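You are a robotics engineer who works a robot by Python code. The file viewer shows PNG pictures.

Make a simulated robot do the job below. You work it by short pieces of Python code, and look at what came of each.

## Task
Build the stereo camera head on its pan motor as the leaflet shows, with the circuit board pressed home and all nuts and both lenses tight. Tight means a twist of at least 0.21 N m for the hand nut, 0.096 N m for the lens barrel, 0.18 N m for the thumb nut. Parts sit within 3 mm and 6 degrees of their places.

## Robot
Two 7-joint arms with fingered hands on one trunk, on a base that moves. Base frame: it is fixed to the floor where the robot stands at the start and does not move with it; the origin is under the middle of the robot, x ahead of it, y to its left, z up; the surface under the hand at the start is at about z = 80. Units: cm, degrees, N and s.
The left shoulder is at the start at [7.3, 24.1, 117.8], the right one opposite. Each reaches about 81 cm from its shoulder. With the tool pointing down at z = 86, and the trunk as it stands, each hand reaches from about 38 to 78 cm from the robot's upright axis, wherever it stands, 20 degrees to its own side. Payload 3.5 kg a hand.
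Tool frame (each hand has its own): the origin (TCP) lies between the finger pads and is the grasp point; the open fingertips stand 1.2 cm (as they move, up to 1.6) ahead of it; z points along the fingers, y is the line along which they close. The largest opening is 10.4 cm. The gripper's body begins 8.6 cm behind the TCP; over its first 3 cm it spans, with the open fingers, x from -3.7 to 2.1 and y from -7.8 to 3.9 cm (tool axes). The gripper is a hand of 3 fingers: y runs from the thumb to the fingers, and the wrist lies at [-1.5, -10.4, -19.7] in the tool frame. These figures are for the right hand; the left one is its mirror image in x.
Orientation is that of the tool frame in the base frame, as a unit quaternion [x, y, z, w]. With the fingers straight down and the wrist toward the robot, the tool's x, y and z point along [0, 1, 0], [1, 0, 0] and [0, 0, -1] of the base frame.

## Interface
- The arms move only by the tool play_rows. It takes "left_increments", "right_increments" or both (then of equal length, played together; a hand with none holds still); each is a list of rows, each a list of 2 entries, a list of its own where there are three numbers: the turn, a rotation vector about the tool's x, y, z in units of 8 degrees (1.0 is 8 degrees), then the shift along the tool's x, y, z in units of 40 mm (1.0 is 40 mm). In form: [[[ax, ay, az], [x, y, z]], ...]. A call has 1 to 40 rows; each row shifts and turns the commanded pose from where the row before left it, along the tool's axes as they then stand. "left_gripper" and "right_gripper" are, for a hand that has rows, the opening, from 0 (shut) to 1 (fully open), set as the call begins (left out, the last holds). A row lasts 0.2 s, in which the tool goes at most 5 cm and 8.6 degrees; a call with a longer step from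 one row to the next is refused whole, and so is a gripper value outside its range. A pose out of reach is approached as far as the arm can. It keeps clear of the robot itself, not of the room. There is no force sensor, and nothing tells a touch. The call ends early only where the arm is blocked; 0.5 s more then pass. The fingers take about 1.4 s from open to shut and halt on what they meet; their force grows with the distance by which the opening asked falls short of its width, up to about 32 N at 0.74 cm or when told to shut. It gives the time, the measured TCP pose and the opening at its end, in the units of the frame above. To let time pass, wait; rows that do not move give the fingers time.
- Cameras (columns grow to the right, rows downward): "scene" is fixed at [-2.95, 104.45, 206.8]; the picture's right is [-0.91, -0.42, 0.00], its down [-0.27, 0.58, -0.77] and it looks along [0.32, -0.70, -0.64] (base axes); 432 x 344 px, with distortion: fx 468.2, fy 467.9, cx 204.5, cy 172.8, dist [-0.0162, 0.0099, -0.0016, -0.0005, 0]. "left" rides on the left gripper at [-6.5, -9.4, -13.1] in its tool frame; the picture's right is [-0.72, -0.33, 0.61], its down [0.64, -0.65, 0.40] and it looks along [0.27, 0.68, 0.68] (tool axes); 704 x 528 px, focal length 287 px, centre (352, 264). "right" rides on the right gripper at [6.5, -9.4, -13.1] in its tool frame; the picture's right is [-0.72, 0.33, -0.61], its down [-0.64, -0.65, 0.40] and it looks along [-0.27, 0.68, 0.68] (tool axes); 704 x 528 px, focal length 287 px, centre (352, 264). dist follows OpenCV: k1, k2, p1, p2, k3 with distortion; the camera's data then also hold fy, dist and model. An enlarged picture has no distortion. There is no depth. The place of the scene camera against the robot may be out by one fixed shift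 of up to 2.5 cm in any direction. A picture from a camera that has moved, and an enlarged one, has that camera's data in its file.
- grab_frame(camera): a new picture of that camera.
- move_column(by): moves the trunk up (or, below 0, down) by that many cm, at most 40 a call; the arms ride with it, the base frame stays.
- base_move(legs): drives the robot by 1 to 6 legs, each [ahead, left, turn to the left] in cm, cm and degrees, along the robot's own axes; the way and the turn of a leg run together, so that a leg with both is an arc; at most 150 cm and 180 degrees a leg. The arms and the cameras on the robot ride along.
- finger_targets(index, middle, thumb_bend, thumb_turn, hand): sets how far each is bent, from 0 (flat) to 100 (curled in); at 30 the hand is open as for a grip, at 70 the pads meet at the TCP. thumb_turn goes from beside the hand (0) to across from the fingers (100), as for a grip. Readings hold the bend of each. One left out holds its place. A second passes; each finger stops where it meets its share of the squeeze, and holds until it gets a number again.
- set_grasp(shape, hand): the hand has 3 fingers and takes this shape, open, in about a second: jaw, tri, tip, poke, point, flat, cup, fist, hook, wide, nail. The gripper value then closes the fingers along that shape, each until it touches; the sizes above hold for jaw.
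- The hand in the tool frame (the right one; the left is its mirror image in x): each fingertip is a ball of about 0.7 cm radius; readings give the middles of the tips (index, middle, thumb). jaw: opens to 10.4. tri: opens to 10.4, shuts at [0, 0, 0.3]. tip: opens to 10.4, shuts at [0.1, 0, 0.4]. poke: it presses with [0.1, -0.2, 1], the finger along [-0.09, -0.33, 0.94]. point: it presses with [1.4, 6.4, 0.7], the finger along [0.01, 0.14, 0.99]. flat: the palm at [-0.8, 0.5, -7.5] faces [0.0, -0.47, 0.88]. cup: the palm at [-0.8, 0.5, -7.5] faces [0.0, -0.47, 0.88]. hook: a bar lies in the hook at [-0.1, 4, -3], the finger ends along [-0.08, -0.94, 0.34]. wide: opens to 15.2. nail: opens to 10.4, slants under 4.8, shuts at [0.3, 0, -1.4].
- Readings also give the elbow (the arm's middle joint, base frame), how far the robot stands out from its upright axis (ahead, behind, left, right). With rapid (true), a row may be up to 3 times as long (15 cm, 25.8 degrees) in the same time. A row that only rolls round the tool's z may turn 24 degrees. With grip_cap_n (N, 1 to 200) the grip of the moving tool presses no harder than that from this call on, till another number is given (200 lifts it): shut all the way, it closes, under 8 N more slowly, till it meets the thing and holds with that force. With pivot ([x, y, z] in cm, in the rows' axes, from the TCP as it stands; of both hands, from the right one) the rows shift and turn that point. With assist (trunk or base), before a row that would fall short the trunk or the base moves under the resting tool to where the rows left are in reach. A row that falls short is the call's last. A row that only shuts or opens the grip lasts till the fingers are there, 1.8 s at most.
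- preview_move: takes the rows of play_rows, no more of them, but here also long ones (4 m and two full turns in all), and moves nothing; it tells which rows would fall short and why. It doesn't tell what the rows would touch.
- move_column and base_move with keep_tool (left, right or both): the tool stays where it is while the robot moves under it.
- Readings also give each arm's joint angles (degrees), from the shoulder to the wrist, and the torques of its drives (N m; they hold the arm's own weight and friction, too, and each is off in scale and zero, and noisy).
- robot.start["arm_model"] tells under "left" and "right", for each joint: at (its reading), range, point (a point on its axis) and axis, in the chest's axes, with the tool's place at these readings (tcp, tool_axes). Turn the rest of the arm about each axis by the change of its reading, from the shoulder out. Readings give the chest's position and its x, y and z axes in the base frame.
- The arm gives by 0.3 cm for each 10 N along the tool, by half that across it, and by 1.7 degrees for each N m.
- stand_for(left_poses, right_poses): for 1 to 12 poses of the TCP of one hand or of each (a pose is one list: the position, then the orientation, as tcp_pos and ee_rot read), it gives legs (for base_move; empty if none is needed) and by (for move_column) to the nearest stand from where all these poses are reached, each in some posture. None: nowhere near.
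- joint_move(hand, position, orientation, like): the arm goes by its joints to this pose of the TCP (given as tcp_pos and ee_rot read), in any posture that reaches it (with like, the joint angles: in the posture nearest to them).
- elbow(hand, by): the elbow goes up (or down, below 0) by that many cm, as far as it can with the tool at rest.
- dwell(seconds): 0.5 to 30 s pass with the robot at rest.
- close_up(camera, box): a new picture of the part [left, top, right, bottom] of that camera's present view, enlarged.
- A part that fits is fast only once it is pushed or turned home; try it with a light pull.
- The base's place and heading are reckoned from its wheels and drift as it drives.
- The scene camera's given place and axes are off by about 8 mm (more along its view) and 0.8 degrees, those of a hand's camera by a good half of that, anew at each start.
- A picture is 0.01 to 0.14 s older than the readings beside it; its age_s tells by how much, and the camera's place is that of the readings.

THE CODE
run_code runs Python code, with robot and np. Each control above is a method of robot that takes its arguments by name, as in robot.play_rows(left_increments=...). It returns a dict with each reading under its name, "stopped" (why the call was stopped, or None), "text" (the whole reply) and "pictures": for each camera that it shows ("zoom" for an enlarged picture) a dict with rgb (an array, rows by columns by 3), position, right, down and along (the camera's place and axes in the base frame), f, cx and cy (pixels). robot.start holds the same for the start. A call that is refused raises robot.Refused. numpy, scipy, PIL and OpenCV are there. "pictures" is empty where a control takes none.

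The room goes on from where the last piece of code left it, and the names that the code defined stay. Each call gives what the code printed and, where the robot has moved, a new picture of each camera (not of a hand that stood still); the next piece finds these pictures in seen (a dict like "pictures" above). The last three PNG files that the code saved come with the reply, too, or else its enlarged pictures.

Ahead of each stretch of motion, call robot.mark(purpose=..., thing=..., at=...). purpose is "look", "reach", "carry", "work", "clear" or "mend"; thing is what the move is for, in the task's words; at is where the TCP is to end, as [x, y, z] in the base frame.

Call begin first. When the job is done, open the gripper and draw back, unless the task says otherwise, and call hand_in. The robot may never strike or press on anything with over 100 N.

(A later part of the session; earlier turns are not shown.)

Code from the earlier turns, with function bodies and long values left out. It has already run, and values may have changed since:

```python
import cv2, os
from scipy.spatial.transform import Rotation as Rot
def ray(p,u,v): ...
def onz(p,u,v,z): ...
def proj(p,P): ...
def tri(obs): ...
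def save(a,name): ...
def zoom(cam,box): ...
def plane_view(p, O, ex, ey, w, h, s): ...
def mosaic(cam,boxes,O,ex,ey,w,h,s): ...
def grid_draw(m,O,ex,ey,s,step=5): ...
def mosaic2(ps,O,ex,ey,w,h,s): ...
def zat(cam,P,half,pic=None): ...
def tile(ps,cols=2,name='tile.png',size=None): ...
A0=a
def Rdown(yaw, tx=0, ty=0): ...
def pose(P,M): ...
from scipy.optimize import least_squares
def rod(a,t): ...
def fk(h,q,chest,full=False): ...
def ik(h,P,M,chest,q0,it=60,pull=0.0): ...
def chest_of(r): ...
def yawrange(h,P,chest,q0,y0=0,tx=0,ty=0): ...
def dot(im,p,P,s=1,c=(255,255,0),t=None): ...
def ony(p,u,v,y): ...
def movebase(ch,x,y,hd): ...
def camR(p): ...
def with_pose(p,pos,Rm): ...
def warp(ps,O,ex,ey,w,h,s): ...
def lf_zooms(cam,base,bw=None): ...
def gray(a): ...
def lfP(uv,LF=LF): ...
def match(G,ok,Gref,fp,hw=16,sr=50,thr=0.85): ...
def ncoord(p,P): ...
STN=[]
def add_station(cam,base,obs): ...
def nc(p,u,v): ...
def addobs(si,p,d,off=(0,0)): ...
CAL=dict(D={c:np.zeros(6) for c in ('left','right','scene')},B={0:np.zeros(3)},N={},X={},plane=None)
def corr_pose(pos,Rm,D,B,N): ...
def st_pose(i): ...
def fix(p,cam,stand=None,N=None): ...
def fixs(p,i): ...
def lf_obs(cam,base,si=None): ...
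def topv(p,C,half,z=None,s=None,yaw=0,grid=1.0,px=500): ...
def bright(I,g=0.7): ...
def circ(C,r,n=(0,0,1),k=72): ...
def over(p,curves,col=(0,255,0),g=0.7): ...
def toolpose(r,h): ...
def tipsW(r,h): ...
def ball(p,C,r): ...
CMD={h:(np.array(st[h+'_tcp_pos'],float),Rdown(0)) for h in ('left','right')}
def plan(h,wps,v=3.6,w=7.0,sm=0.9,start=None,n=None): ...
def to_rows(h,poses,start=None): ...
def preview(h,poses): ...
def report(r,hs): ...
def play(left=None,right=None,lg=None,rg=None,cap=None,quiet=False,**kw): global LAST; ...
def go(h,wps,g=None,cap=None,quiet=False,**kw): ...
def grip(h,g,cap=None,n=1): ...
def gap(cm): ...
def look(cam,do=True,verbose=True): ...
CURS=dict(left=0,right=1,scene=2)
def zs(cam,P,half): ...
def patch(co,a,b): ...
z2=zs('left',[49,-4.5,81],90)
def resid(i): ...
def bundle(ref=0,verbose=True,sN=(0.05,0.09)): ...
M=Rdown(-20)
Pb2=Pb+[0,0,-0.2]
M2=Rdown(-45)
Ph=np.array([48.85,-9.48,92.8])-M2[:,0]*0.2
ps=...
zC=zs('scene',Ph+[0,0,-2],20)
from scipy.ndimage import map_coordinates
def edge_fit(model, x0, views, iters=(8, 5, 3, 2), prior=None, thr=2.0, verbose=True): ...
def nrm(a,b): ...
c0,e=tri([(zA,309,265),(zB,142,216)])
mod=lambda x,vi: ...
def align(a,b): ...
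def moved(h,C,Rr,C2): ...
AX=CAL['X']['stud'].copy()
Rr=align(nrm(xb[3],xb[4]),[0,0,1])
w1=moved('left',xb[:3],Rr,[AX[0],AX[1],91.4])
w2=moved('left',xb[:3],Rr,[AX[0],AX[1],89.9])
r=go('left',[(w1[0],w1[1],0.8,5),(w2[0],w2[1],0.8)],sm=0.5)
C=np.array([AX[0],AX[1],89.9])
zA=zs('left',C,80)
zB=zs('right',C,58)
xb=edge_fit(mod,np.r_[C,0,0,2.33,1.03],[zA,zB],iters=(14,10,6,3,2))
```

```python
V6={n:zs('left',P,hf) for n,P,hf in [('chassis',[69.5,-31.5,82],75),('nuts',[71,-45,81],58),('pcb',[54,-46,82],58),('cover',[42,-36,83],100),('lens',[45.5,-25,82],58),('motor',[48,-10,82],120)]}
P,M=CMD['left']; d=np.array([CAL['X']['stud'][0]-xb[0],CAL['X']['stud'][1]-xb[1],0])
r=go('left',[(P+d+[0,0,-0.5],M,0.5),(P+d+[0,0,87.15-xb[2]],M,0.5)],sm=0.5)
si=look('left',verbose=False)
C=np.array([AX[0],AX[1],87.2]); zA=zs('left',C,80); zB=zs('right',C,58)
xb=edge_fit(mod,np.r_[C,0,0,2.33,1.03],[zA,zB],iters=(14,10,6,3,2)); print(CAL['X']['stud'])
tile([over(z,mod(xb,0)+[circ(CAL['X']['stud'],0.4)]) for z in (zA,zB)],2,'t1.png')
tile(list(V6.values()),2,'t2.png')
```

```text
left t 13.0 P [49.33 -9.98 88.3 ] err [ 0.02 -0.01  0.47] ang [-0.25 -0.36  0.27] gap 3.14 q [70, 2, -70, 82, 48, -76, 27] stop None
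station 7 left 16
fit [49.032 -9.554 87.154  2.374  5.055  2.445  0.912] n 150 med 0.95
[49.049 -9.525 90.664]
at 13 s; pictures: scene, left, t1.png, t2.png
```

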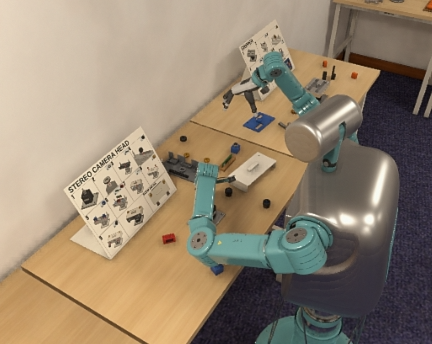

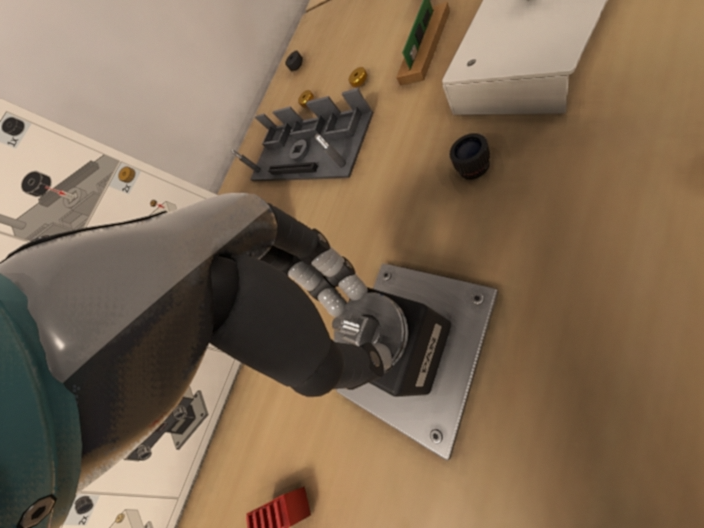

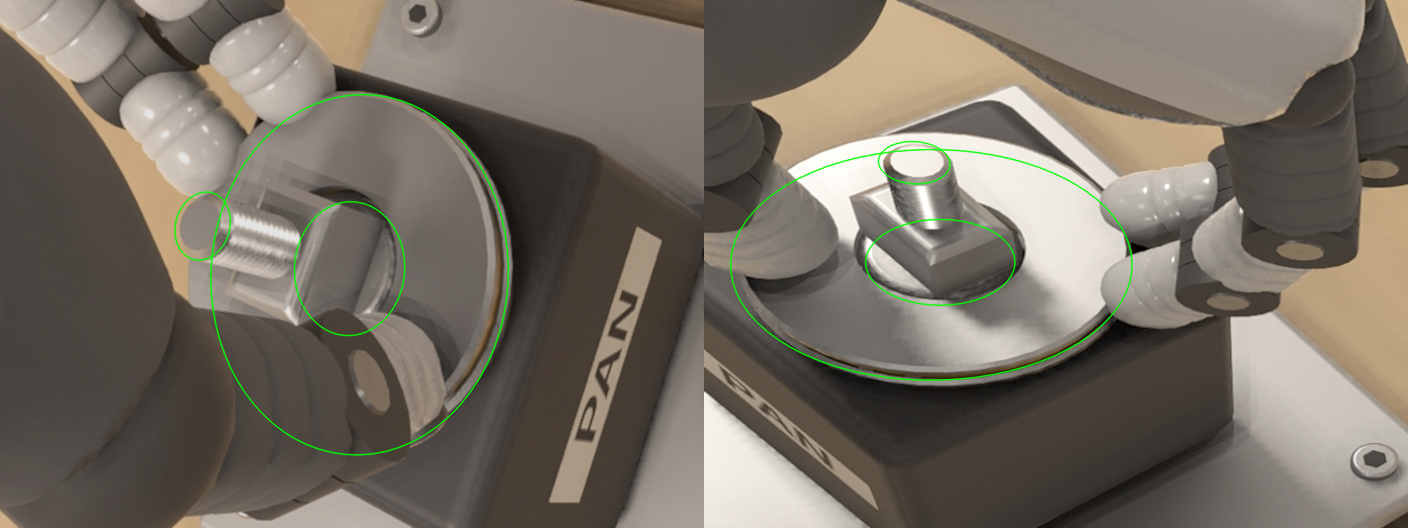

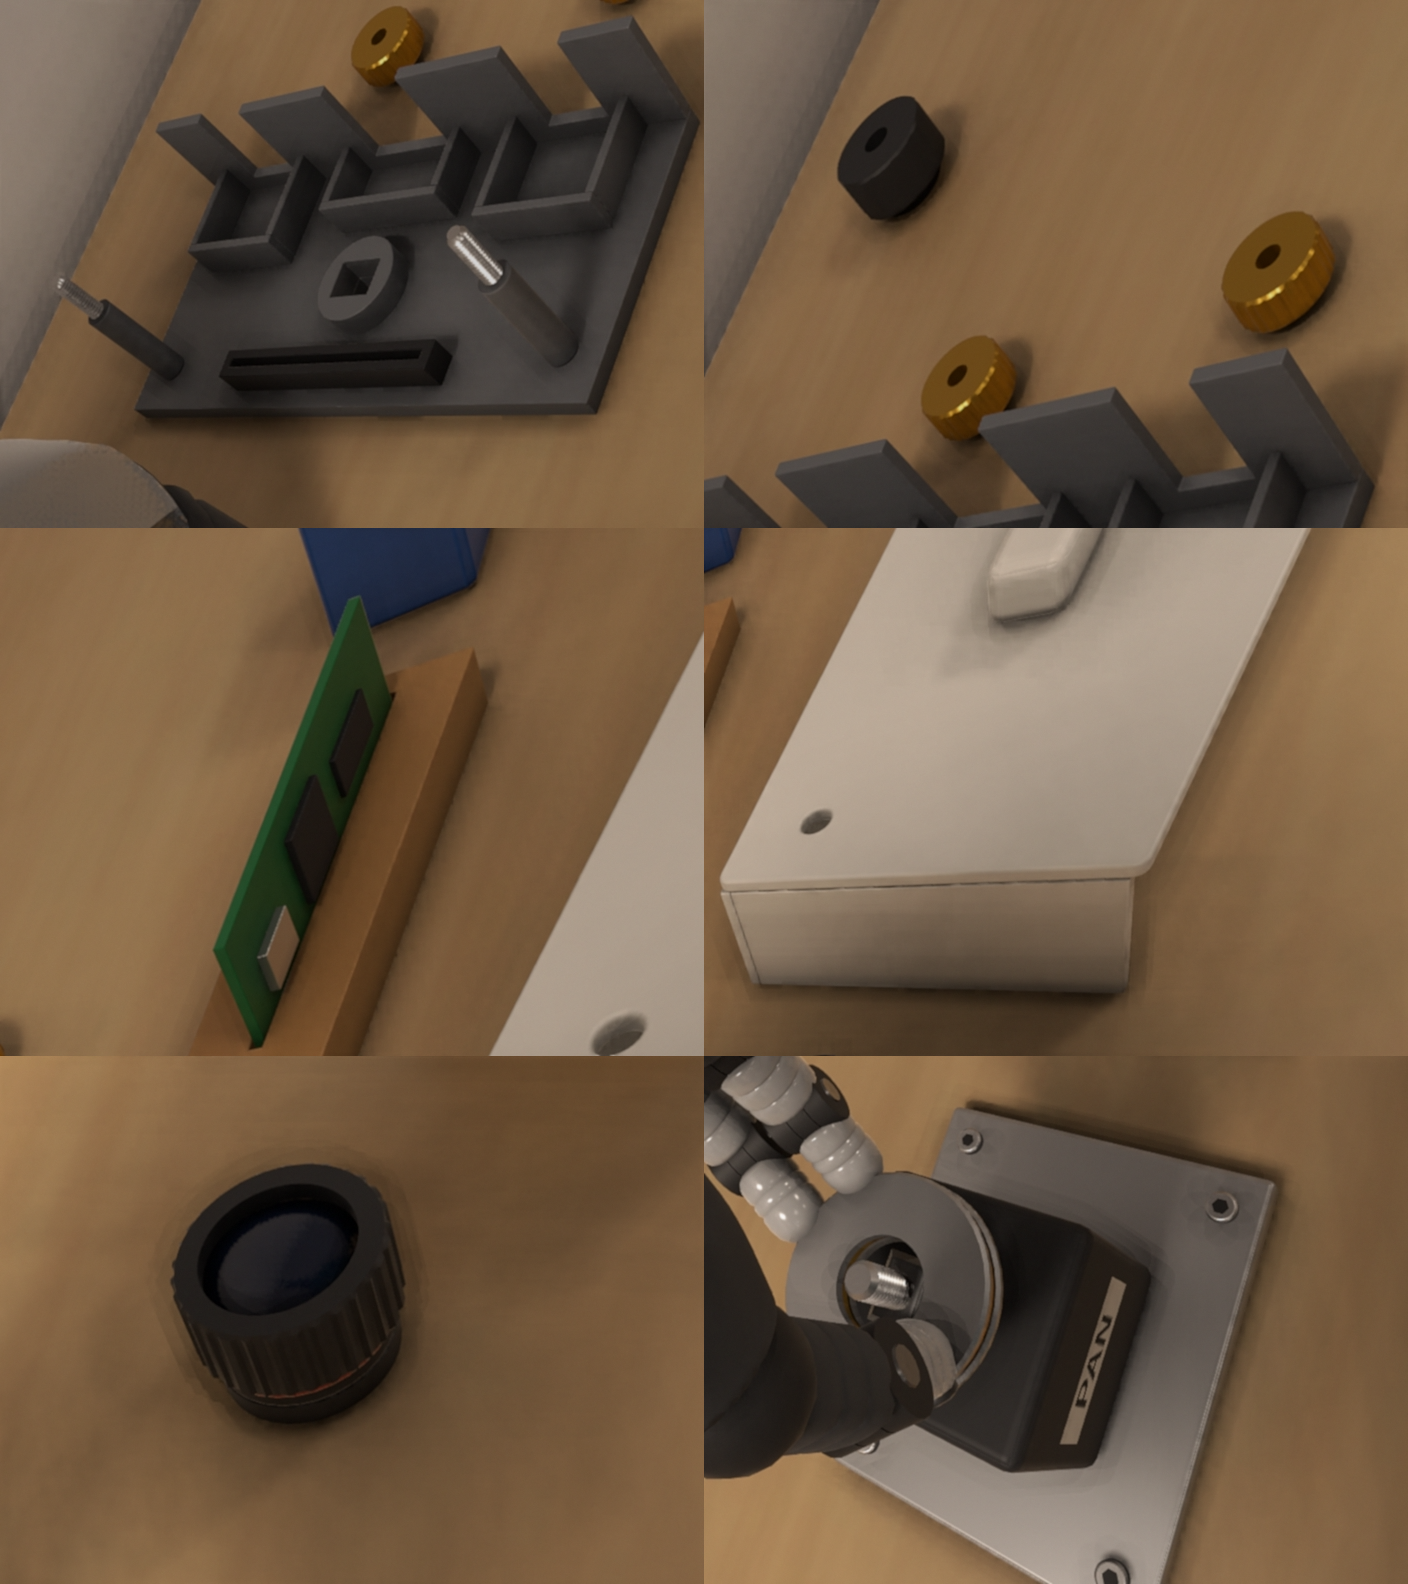

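```python
robot.mark(purpose='clear',thing='bearing',at=[56.4,21.1,96])
P,M=CMD['left']
r=play(left=[(P+[0,0,0.25],M),(P+[0,0,0.4],M),(P+[0,0,0.45],M)],lg=gap(6.4))
P,M=CMD['left']
ps=plan('left',[(P+[0,0,2],M,1.5),(P+[0,1,7.5],M,3),([56.4,21.1,96],Rdown(-62))])
print(preview('left',ps))
r=play(left=ps)
si=look('left',verbose=False)
C=np.array([AX[0],AX[1],87.6]); zA=zs('left',C,58); zB=zs('right',C,58); zC=zs('scene',C,18)
xb=edge_fit(mod,np.r_[C,0,0,2.33,1.03],[zA,zB,zC],iters=(14,10,6,3,2)); print(CAL['X']['stud'])
tile([over(z,mod(xb,0)+[circ(CAL['X']['stud'],0.4)]) for z in (zA,zB,zC)],2,'t1.png')
```

```text
left t 14.2 P [49.33 -9.95 88.33] err [0.02 0.02 0.05] ang [ 0.07 -0.22  0.3 ] gap 6.21 q [70, 2, -70, 82, 48, -76, 27] stop None
every row is in reach
left fingertips at the last pose, as now bent (base frame): [[57.9, 16.9, 95.6], [59.2, 18.2, 95.6], [54.5, 24.5, 95.7]]
left t 17.5 P [56.27 21.2  95.95] err [-0.13  0.1  -0.05] ang [0.06 0.25 0.13] gap 6.41 q [69, 42, -46, 87, 84, -77, -29] stop None
station 8 left 58
fit [48.92  -9.521 87.674  0.188  1.26   2.354  1.038] n 373 med 0.69
[48.941 -9.585 90.718]
at 18 s; pictures: scene, left, t1.png
```

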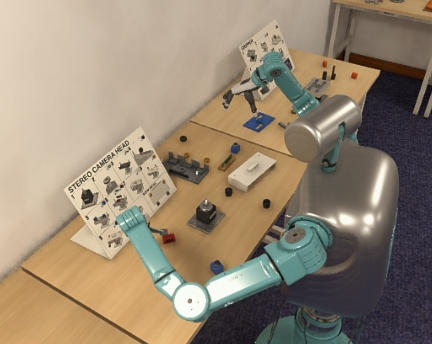

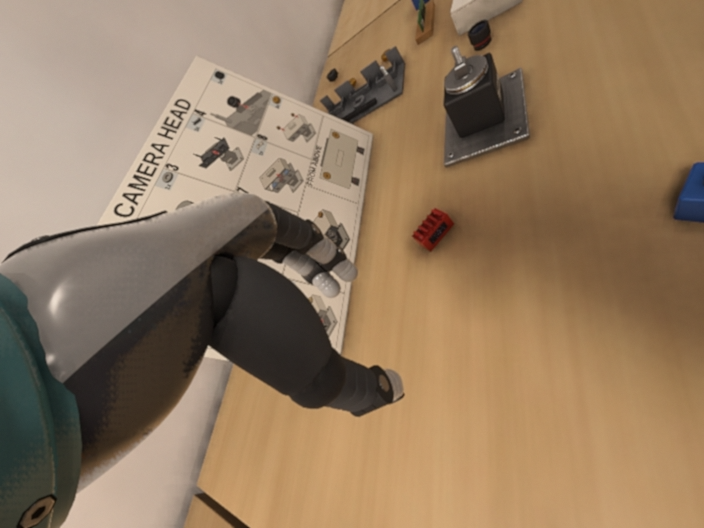

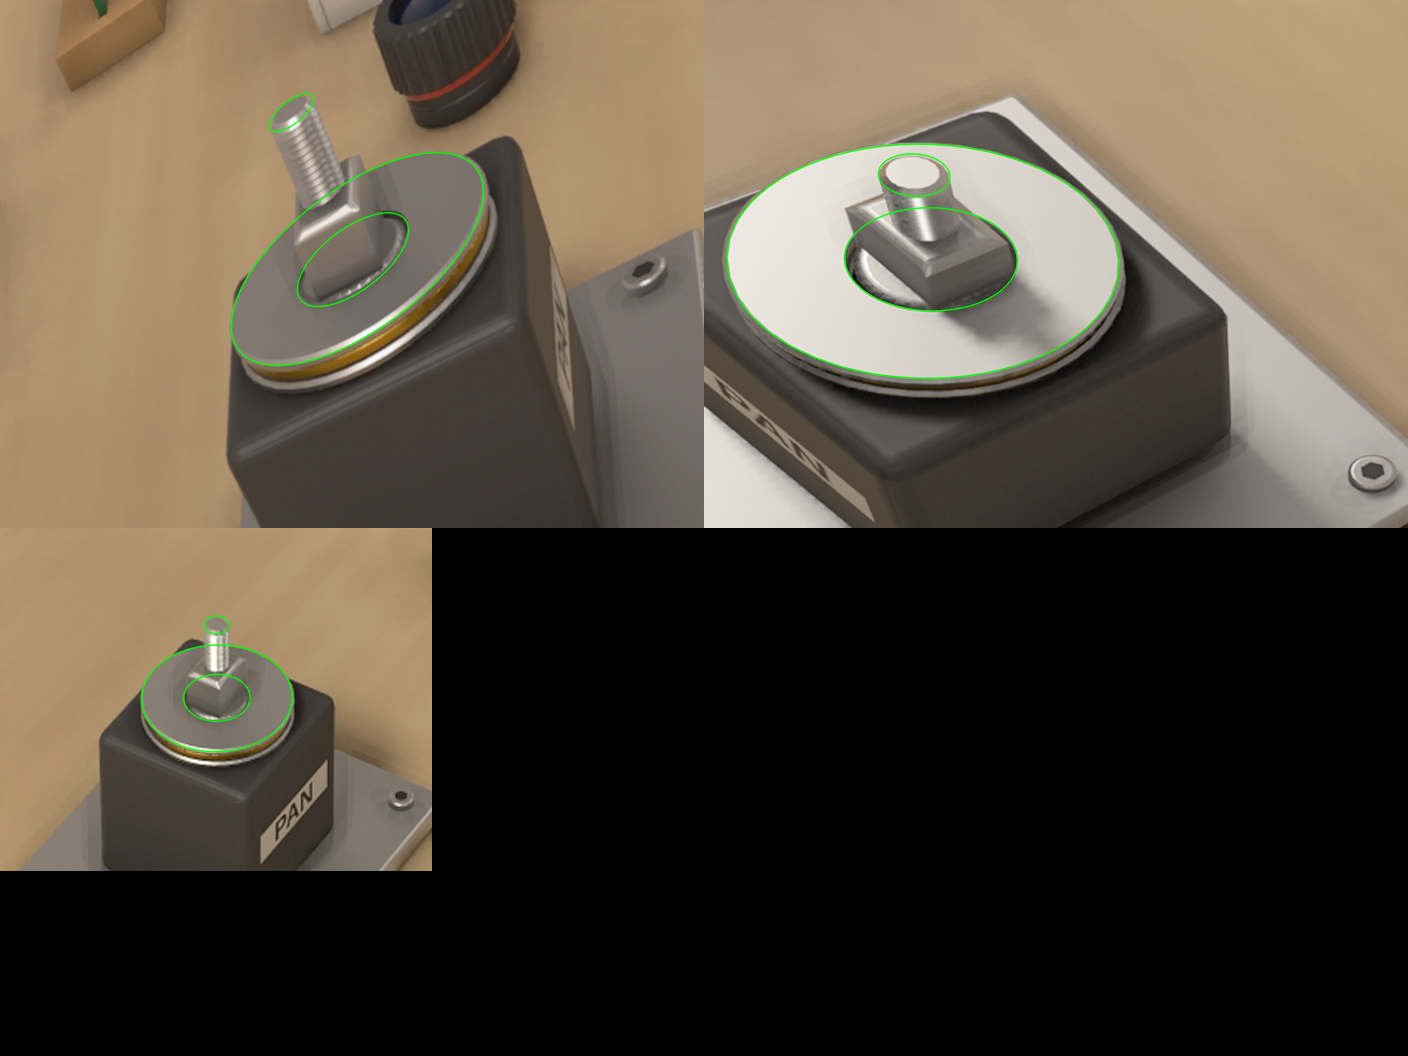

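```python
MY=-7.6
def mloc(a,b,z):
    c,s=np.cos(np.radians(MY)),np.sin(np.radians(MY)); A=CAL['X']['stud']; return np.array([A[0]+c*a-s*b,A[1]+s*a+c*b,z])
def find_hex(z,P,dbg=None):
    s=100; I,ok=warp([z],P+[0.8,0.8,0],[0,-1,0],[-1,0,0],1.6,1.6,s); G=gray(I)
    Y,X=np.mgrid[:81,:81]; r=np.hypot(X-40,Y-40)/s
    T=np.where(r<0.2,-1.,1.).astype(np.float32)[10:-10,10:-10]; m=(r<0.3)[10:-10,10:-10].astype(np.float32)
    T=cv2.GaussianBlur(T,(0,0),2)
    c=cv2.matchTemplate(G,T,cv2.TM_CCOEFF_NORMED,mask=m); c[~np.isfinite(c)]=0
    _,mx,_,(a,b)=cv2.minMaxLoc(c); u,v=a+30,b+30
    if dbg is not None:
        J=bright(I); cv2.circle(J,(u,v),20,(0,255,0) if mx>0.85 else (255,0,0),1); dbg.append(J)
    if mx<0.85 or not ok[v-30:v+31,u-30:u+31].all(): return None
    return P+[0.8-(v+.5)/s,0.8-(u+.5)/s,0]
SCR=dict(scrFL=(4,4.9),scrFR=(4,-4.9),scrNL=(-4,4.9),scrNR=(-4,-4.9))
def screws(cam,si=None,pics=None,dbg=None):
    si=CURS[cam] if si is None else si; n=0
    for k,ab in SCR.items():
        P=CAL['X'].get(k,mloc(*ab,81.07)); base=fixs(STN[si]['pic'],si); H,W=base['rgb'].shape[:2]
        u,v=proj(base,P)
        if (P-base['position'])@base['along']<3 or not(4<u<W-4 and 4<v<H-4): continue
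        for z in ([zs(cam,P,58 if cam!='scene' else 18)] if pics is None else [fixs(p,si) for p in pics]):
            Q=find_hex(z,P,dbg)
            if Q is not None: STN[si]['obs'][k]=ncoord(z,Q)[0]; n+=1
    return n
dbg=[]
print(screws('left',dbg=dbg),screws('right',dbg=dbg),screws('scene',dbg=dbg),screws('left',6,[V6['motor']],dbg),screws('left',3,[z2],dbg),screws('left',0,[A0[2]],dbg))
tile(dbg,8,'t1.png'); bundle(verbose=2)
zc1=zs('right',[69.5,-32,82],80); zc2=zs('scene',[69.5,-32,82],26); zc3=fixs(V6['chassis'],6); zc4=zs('left',[69.5,-32,82],58)
tile([bright(cv2.resize(z['rgb'],(1056,792) if z is not zc2 else (864,686),interpolation=cv2.INTER_CUBIC)) for z in (zc1,zc2,zc3,zc4)],2,'t2.png')
```

```text
3 2 3 2 2 1
left [-0.103 -0.145 -0.071 -0.182 -0.111  0.047] +- [0.12 0.1  0.14 0.07 0.08 0.07]
right [ 0.387 -0.055  0.504 -0.093  0.019  0.114] +- [0.15 0.11 0.13 0.11 0.11 0.1 ]
scene [-0.28  -0.715 -0.387  0.234  0.138  0.686] +- [0.22 0.23 0.21 0.06 0.08 0.07]
B {0: array([-0.,  0.,  0.])} plane [71.244  0.111  0.581]
0 left 108 rms 0.39 N [ 0.064  0.072  0.067 -0.038  0.01  -0.006] {}
1 right 93 rms 0.38 N [ 0.011 -0.002  0.014 -0.008  0.002  0.01 ] {'c_post': [2.2, -1.2]}
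2 scene 99 rms 0.42 N [-0. -0. -0.  0.  0.  0.] {}
3 left 58 rms 0.65 N [ 0.022  0.009 -0.047 -0.005 -0.044 -0.041] {}
4 left 36 rms 0.52 N [-0.066  0.014  0.086 -0.033  0.003  0.012] {}
5 left 22 rms 0.69 N [-0.022 -0.009 -0.033 -0.038 -0.045  0.002] {}
6 left 21 rms 0.95 N [ 0.038 -0.042 -0.064  0.095  0.062  0.042] {}
7 left 16 rms 2.49 N [-0.026 -0.067  0.034 -0.059 -0.02  -0.031] {}
8 left 61 rms 0.41 N [-0.012  0.02  -0.044  0.06   0.026  0.026] {}
{'stud': [48.94, -9.59, 90.71], 'scrFL': [53.48, -5.28, 81.2], 'plFL': [54.57, -4.41, 80.74], 'c_post': [78.64, -30.07, 85.65], 'c_h1': [70.73, -31.04, 81.52], 'c_h2': [70.55, -32.27, 81.61], 'c_h3': [68.98, -32.16, 81.56], 'c_h4': [69.07, -30.92, 81.5], 'bear': [51.75, 17.48, 80.89], 'scrFR': [52.13, -14.99, 81.22], 'scrNR': [44.39, -13.92, 81.22], 'scrNL': [45.75, -4.23, 81.18]}
at 18 s; pictures: t1.png
```

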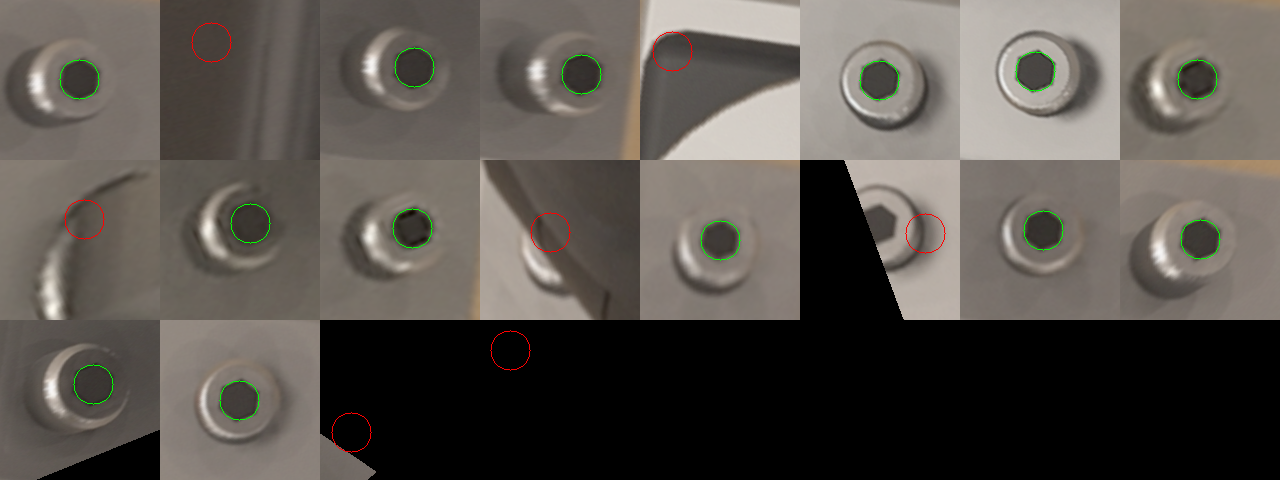

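View /workdir/runs/start0/t2.png

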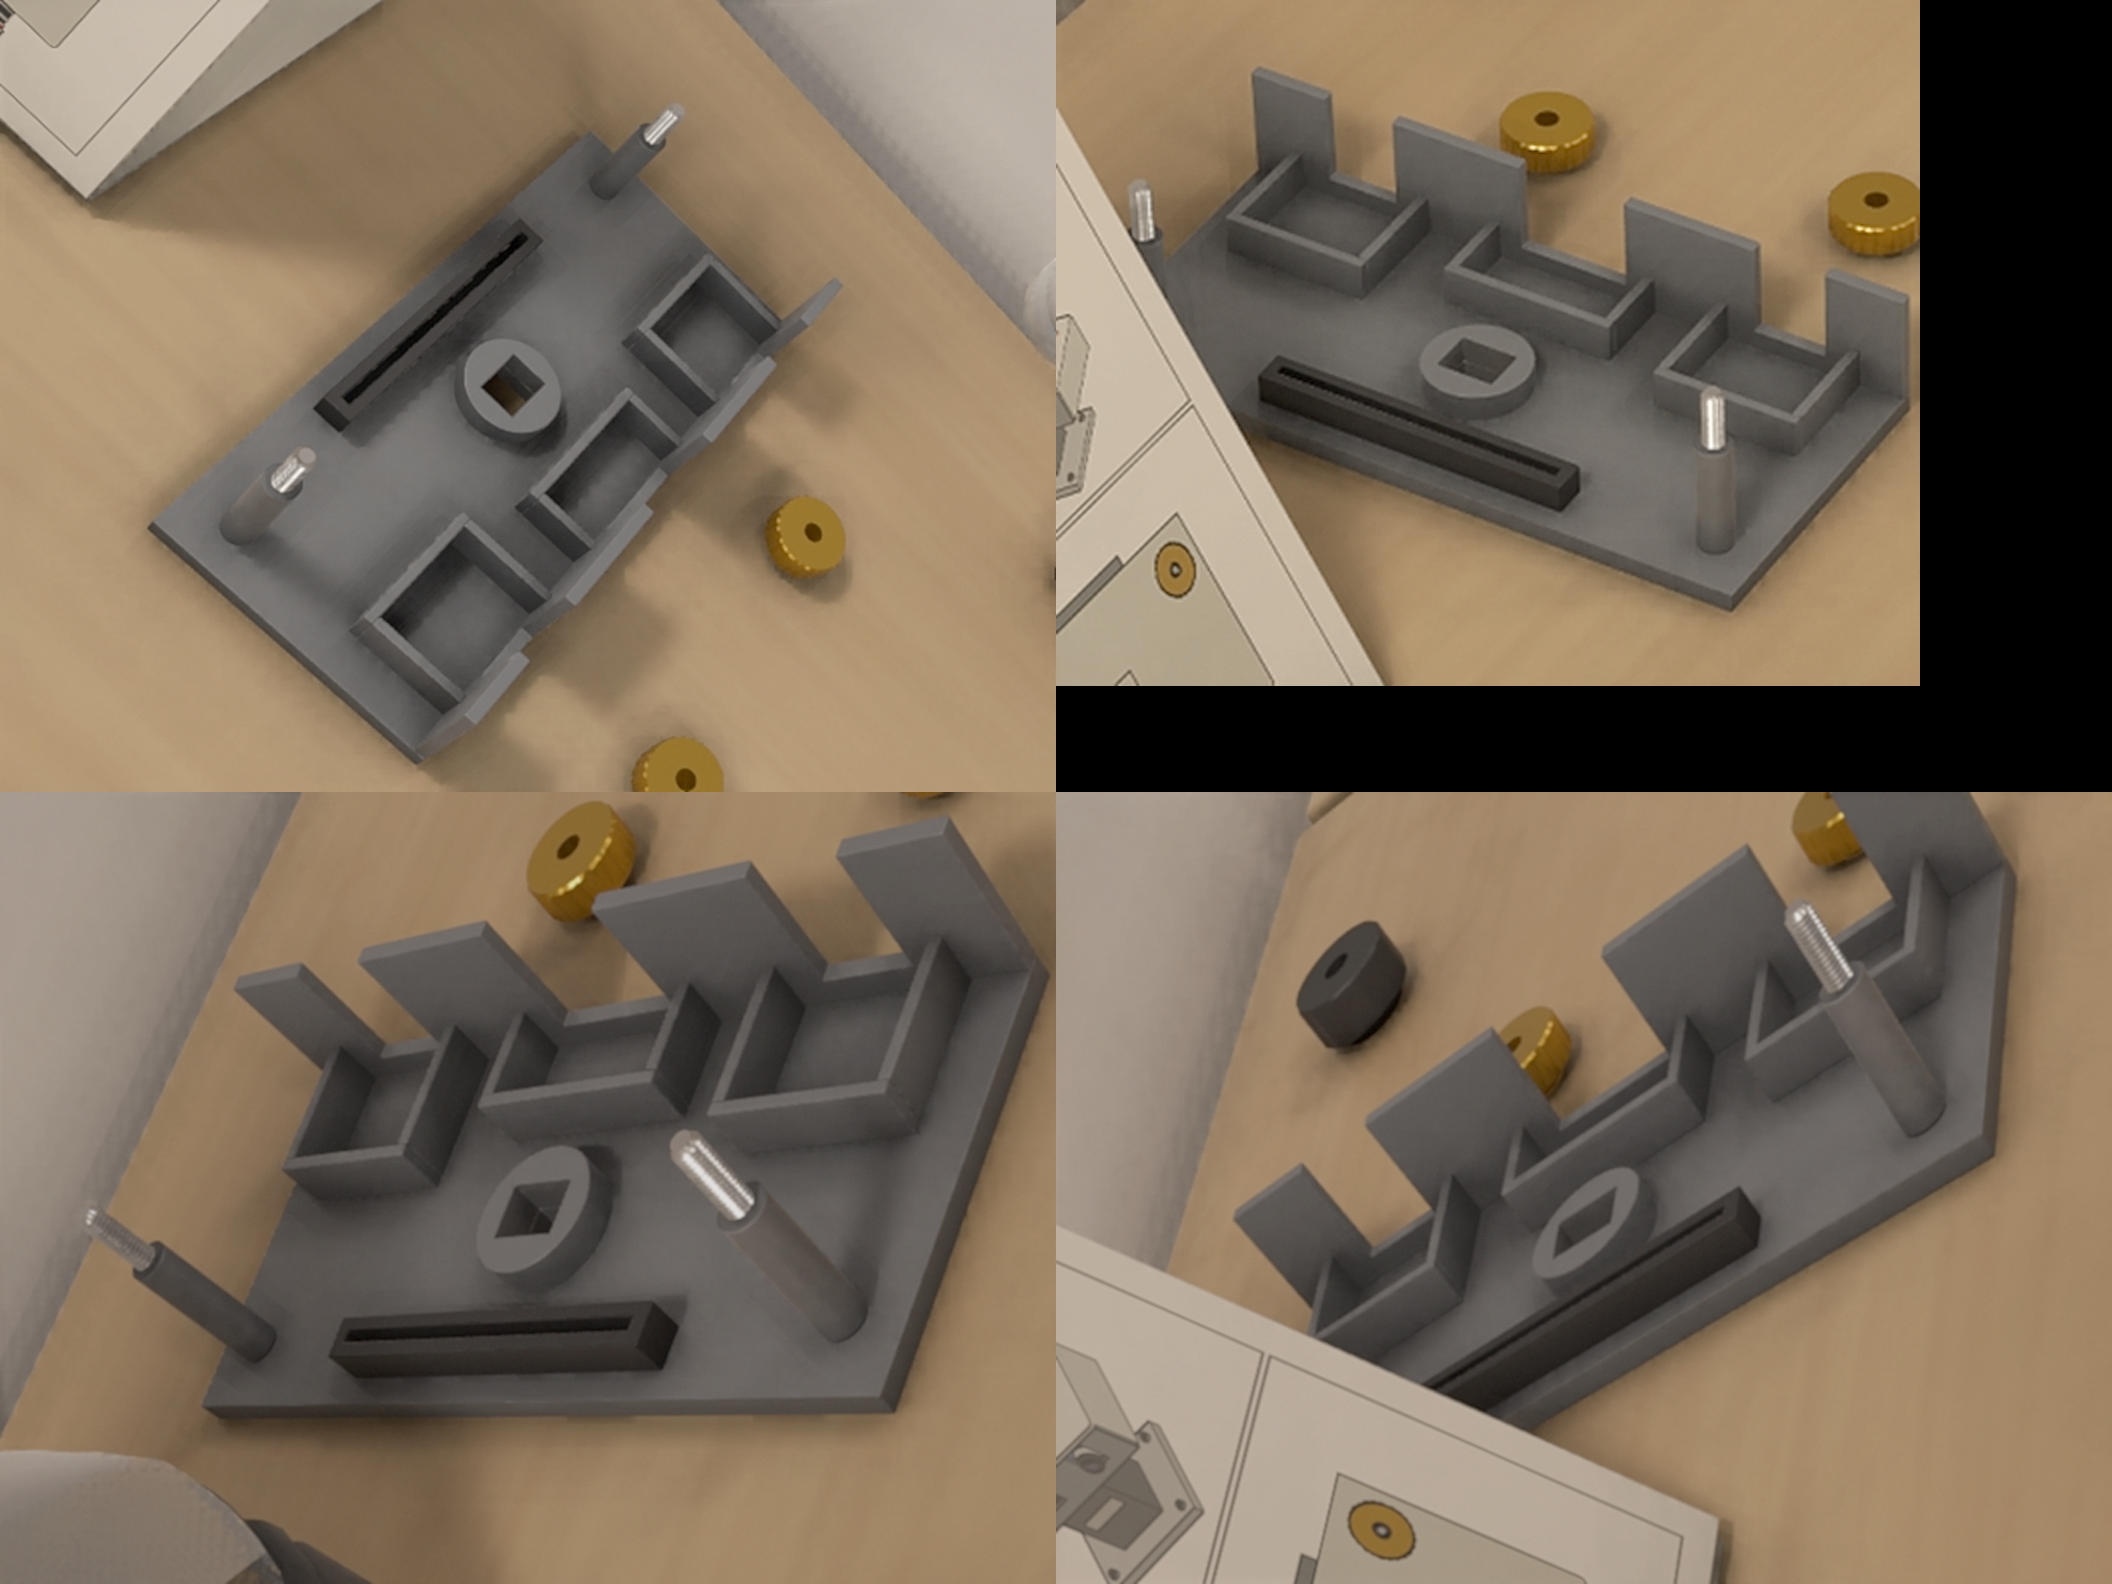

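```python
STN[7]['obs']={}
vs=[(zc1,1.5,(0,0),1),(zc2,2,(1056,0),2),(zc3,1.5,(0,792),6),(zc4,1.5,(1056,792),8)]
pts=dict(postN=[(305,457),(1712,394),(684,1140),(1797,909)],postF=[(677,109),(1140,186),(91,1213),None],shN=[(286,480),(1713,447),(737,1204),(1841,984)],
h1=[(514,353),(1439,366),(494,1238),(1556,1262)],h2=[(545,385),(1463,336),(516,1187),(1566,1219)],h3=[(514,417),(1516,355),(570,1180),(1615,1187)],h4=[(482,386),(1494,385),(552,1233),(1609,1228)],
sNR=[(314,408),(1561,489),(637,1344),(1733,1219)],sNF=[None,(1579,466),(655,1302),(1740,1187)],sFR=[(521,220),(1259,378),(330,1354),None],sFF=[(543,240),(1276,355),(346,1318),None],
pNR=[(149,526),(1731,596),(882,1396),(1984,1137)],pFR=[(590,132),None,(204,1405),None],pNRb=[None,(1731,611),(895,1412),(1995,1157)],
wN=[(476,722),(1909,294),(946,818),None],wF=[(843,286),(1258,68),(239,978),None],
W1=[(528,660),(1830,269),(841,842),None],W2=[(577,603),(1760,243),(750,862),None],W3=[(653,511),(1630,198),(597,894),None],W4=[(713,439),(1526,161),(486,921),None],W5=[(775,363),(1399,117),(362,948),None],W6=[None,(1331,92),(301,963),None],
k1=[(364,621),(1794,423),(897,1098),None],k2=[(464,515),(1655,372),(708,1113),None],k3=[(530,495),(1610,328),(660,1085),None],k4=[(629,389),(1446,270),(479,1107),None],k5=[(637,329),(1362,265),(410,1157),None],k6=[(708,253),(1227,217),(283,1169),None],
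sill=[None,(1527,240),(567,1011),None],sillc=[None,(1760,322),(826,965),None],tnF=[(813,533),(1547,118),(568,847),None],tnN=[(686,779),(1877,200),None,None])
for s in STN:
    for k in ('c_post','c_h1','c_h2','c_h3','c_h4'): s['obs'].pop(k,None)
def uvs(l,vs): return [(fixs(z,si),(q[0]-o[0])/s,(q[1]-o[1])/s,si) for q,(z,s,o,si) in zip(l,vs) if q is not None]
for k in ('postN','postF','h1','h2','h3','h4','pNR','tnF','sNR','sFR'):
    for z,u,v,si in uvs(pts[k],vs): STN[si]['obs']['c_'+k]=nc(z,u,v)
bundle(verbose=False)
W3={}
for k,l in pts.items():
    X,e=tri([a[:3] for a in uvs(l,vs)]); W3[k]=X; pts_e=np.abs(e).max()
    if pts_e>2: print(k,'err',e)
c=(W3['h1']+W3['h2']+W3['h3']+W3['h4'])/4
d=(W3['postN']-W3['postF'])+(W3['pNR']-W3['pFR'])+(W3['wN']-W3['wF']); yawc=np.degrees(np.arctan2(d[1],d[0]))-90
def Rz(a): return Rot.from_euler('z',a,degrees=True).as_matrix()
TZ=W3['pNRb'][2]; print('c',c,'yaw',yawc,'table',TZ)
for k in W3: print(k,(Rz(-yawc)@(W3[k]-[c[0],c[1],TZ])).round(2))
print(W3['tnF'],W3['tnN'],CAL['X']['stud'],CAL['D'])
```

```text
postF err [array([0.1, 1.6]), array([0.2, 0.2]), array([-2.5,  0.7])]
h2 err [array([-0.6,  0. ]), array([1.2, 1.1]), array([ 0.7, -1.8]), array([-3.2,  1.3])]
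sNR err [array([ 4.6, -5.6]), array([0.8, 0.7]), array([2.7, 1.5]), array([ 4.9, -1.8])]
k1 err [array([0.7, 0.4]), array([1.2, 2.3]), array([-4.1, -2. ])]
k3 err [array([0.1, 1. ]), array([0.1, 1.3]), array([-2.5, -1.5])]
k5 err [array([0.5, 0.9]), array([0.3, 1.7]), array([-2.7, -1.3])]
c [ 69.891 -31.644  81.418] yaw 84.3659137956063 table 80.03752037524207
postN [2.41 8.65 5.54]
postF [ 2.42 -8.6   5.52]
shN [2.39 8.57 3.86]
h1 [ 0.65 -0.81  1.37]
h2 [-0.62 -0.75  1.42]
h3 [-0.64  0.78  1.4 ]
h4 [0.6  0.78 1.33]
sNR [3.38 4.67 1.41]
sNF [2.41 4.58 1.44]
sFR [ 3.34 -4.59  1.42]
sFF [ 2.44 -4.63  1.44]
pNR [ 3.96 10.03  0.5 ]
pFR [ 3.99 -9.91  0.6 ]
pNRb [3.95 9.97 0.  ]
wN [-5.14  9.98  3.91]
wF [ -5.17 -10.05   3.83]
W1 [-5.15  7.66  3.85]
W2 [-5.18  5.5   3.87]
W3 [-5.14  1.62  3.91]
W4 [-5.14 -1.63  3.91]
W5 [-5.1  -5.51  3.93]
W6 [-5.14 -7.69  3.9 ]
k1 [-1.56  8.7   1.55]
k2 [-1.5   4.5   1.77]
k3 [-2.5   2.54  1.64]
k4 [-2.48 -2.55  1.73]
k5 [-1.49 -4.48  1.69]
k6 [-1.43 -8.7   1.81]
sill [-5.13 -1.64  1.24]
sillc [-5.11  5.53  1.27]
tnF [-9.88 -3.94  1.24]
tnN [-11.13   5.62   1.27]
[ 72.841 -41.861  81.28 ] [ 63.203 -42.169  81.31 ] [48.95  -9.615 90.622] {'left': array([-0.034, -0.116, -0.019, -0.184, -0.131,  0.021]), 'right': array([ 0.375, -0.01 ,  0.568, -0.067,  0.012,  0.086]), 'scene': array([-0.181, -0.646, -0.384,  0.242,  0.104,  0.662])}
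at 18 s; pictures: none, as the robot has not moved
```

```python
CHS0=(c.copy(),yawc); TZ=80.05
V8={n:zs('left',P,hf) for n,P,hf in [('red',[57,6.3,81.5],58),('cube1',[35,12,82],58)]}
V1={n:zs('right',P,hf) for n,P,hf in [('nuts',[76,-47,81],58),('pcb',[54,-42,82],58),('cover',[43,-40,84],110),('lens',[45.5,-25,82],58),('lens2',[30,-25,82],58)]}
robot.mark(purpose='reach',thing='chassis',at=[70,-32.5,81.5])
r=robot.base_move(legs=[[0.1,-22.27,15]]); LAST=r; print(r['text'])
```

```text
time: 19.5
left_tcp_pos: [51.84, 12.9, 95.97]
left_ee_rot: [0.93, 0.369, -0.002, -0.002]
left_finger_gap: 6.41
left_shape: jaw
left_bend: [45.0, 45.0, 45.0, 100.0]
left_fingertips: [[-0.55, 3.88, 0.42], [1.17, 3.89, 0.43], [0.05, -4.04, 0.36]]
left_joint angles: [68.6, 42.4, -46.5, 86.8, 83.7, -77.2, -28.8]
left_joint torques: [11.52, 2.44, 3.97, 2.97, 0.41, 0.43, -0.07]
left_elbow: [19.84, 26.65, 107.38]
right_tcp_pos: [55.93, -42.48, 115.13]
right_ee_rot: [0.607, 0.794, 0.0, 0.0]
right_finger_gap: 10.37
right_shape: jaw
right_bend: [30.0, 30.0, 30.0, 97.0]
right_fingertips: [[0.63, 5.74, 0.29], [-1.06, 5.92, 0.37], [0.01, -5.83, 0.22]]
right_joint angles: [74.6, 56.1, -19.1, 118.5, 69.0, -115.2, 37.9]
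right_joint torques: [12.32, 3.41, 4.46, 0.04, -0.2, 0.81, -0.05]
right_elbow: [39.25, -62.75, 113.36]
trunk travel left (down, up): [-27.4, 48.0]
robot x, y, heading: [3.06, -22.18, 15.1]
stands out: [61.5, 24.0, 50.5, 56.4]
chest position: [8.22, -20.82, 118.09]
chest axes: [[0.955, 0.2567, -0.1486], [-0.2595, 0.9657, 0.0004], [0.1436, 0.0382, 0.9889]]
at 20 s; pictures: scene, right, left, 251_zoom.png, 252_zoom.png, 253_zoom.png
```

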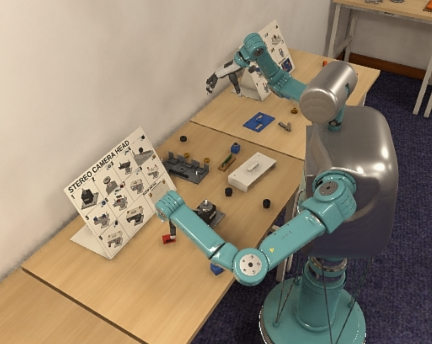

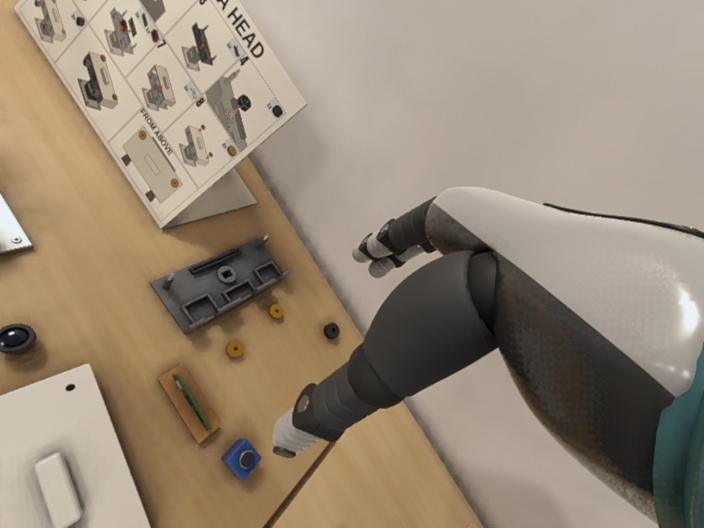

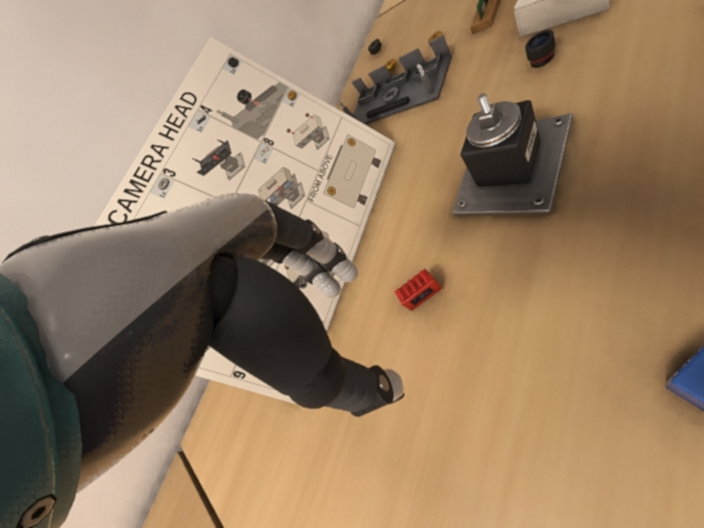

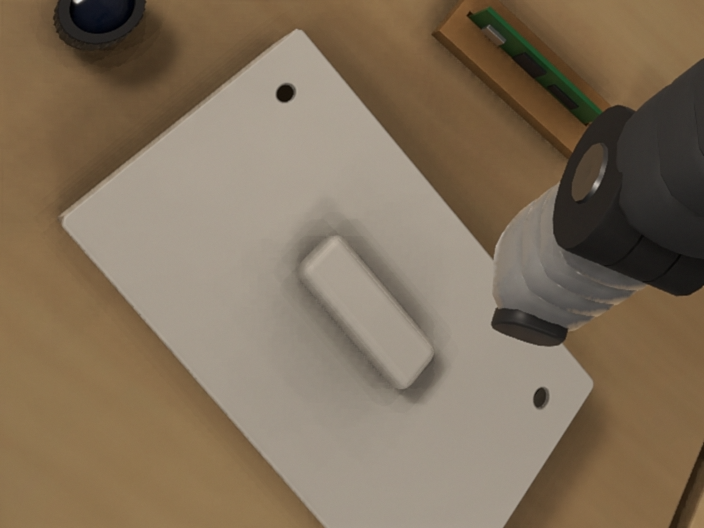

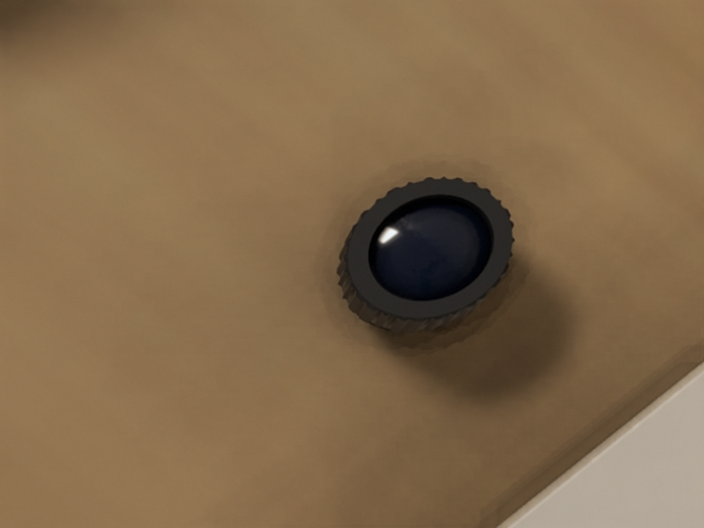

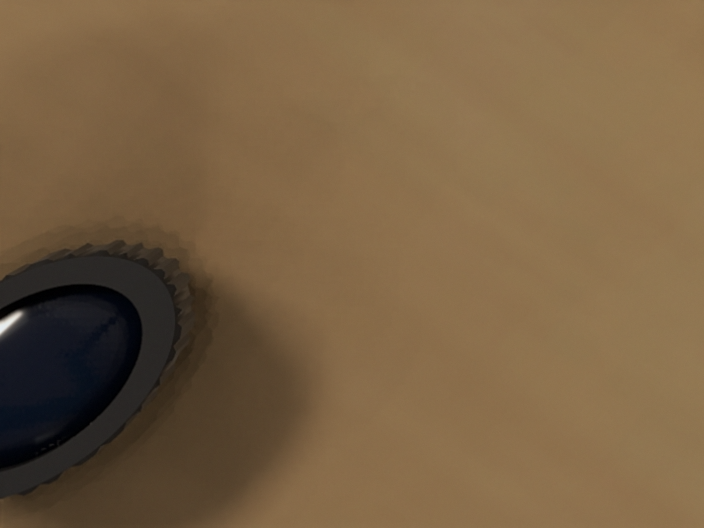

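```python
for h in CMD:
    P,M=CMD[h]; CMD[h]=(Rz(15.0)@P+[3.11,-22.14,0],Rz(15.0)@M)
report(LAST,['left','right'])
STAND=1; CAL['B'][1]=np.zeros(3)
_bundle=bundle
def bundle(verbose=True): return _bundle(ref=STAND,verbose=verbose)
look('left',do=False); look('right',do=False); bundle(False)
print(screws('left'),screws('right')); bundle()
V10={n:zs('right',P,hf) for n,P,hf in [('chassis',[69.5,-32,82],80),('nuts',[76,-47,81],58),('pcb',[54,-43,82],58),('cube2',[54,-52,82],58),('cover',[43,-40,84],130),('lens',[45.5,-25,82],58)]}
V9={n:zs('left',P,hf) for n,P,hf in [('red',[57,6.3,81.5],58),('motor',[49,-9.6,87],58)]}
tile([V10['nuts'],V10['pcb'],V10['cube2'],V10['chassis']],2,'t1.png')
```

```text
left t 19.5 P [51.84 12.9  95.97] err [-0.29  0.06 -0.03] ang [0.13 0.3  0.28] gap 6.41 q [69, 42, -46, 87, 84, -77, -29] stop None
right t 19.5 P [ 55.93 -42.48 115.13] err [-0.07  0.06 -0.02] ang [0.   0.   0.21] gap 10.37 q [75, 56, -19, 118, 69, -115, 38] stop None
station 9 left 48
station 10 right 78
3 1
left [-0.013 -0.104 -0.016 -0.198 -0.128  0.042] +- [0.12 0.1  0.14 0.07 0.08 0.07]
right [ 0.4   -0.011  0.546 -0.073 -0.044  0.133] +- [0.15 0.11 0.14 0.1  0.09 0.09]
scene [-0.019 -0.602 -0.461  0.217  0.035  0.603] +- [0.24 0.23 0.22 0.06 0.09 0.08]
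B {0: array([-0.008,  0.144,  0.1  ]), 1: array([-0., -0.,  0.])} plane [71.256  0.109  0.581]
8 left 68 rms 0.59 N [-0.02   0.005 -0.039  0.055  0.04   0.015] {'c_h2': [-3.5, 2.4]}
9 left 51 rms 0.36 N [-0.     0.009 -0.004 -0.005 -0.033  0.01 ] {}
10 right 79 rms 0.44 N [ 0.045 -0.018 -0.039  0.006 -0.038  0.036] {}
{'stud': [48.92, -9.47, 90.6], 'scrFL': [53.45, -5.14, 81.08], 'plFL': [54.54, -4.27, 80.63], 'bear': [51.67, 17.62, 80.78], 'scrFR': [52.12, -14.86, 81.1], 'scrNR': [44.38, -13.8, 81.11], 'c_postN': [61.51, -28.23, 85.55], 'c_postF': [78.7, -29.92, 85.47], 'c_h1': [70.77, -30.89, 81.38], 'c_h2': [70.62, -32.14, 81.4], 'c_h3': [69.06, -32.01, 81.39], 'c_h4': [69.21, -30.8, 81.3], 'c_pNR': [60.31, -26.55, 80.5], 'c_tnF': [72.86, -41.66, 81.23], 'c_sNR': [65.7, -27.71, 81.41], 'c_sFR': [74.76, -28.57, 81.46], 'scrNL': [45.71, -4.1, 81.07]}
at 20 s; pictures: t1.png
```

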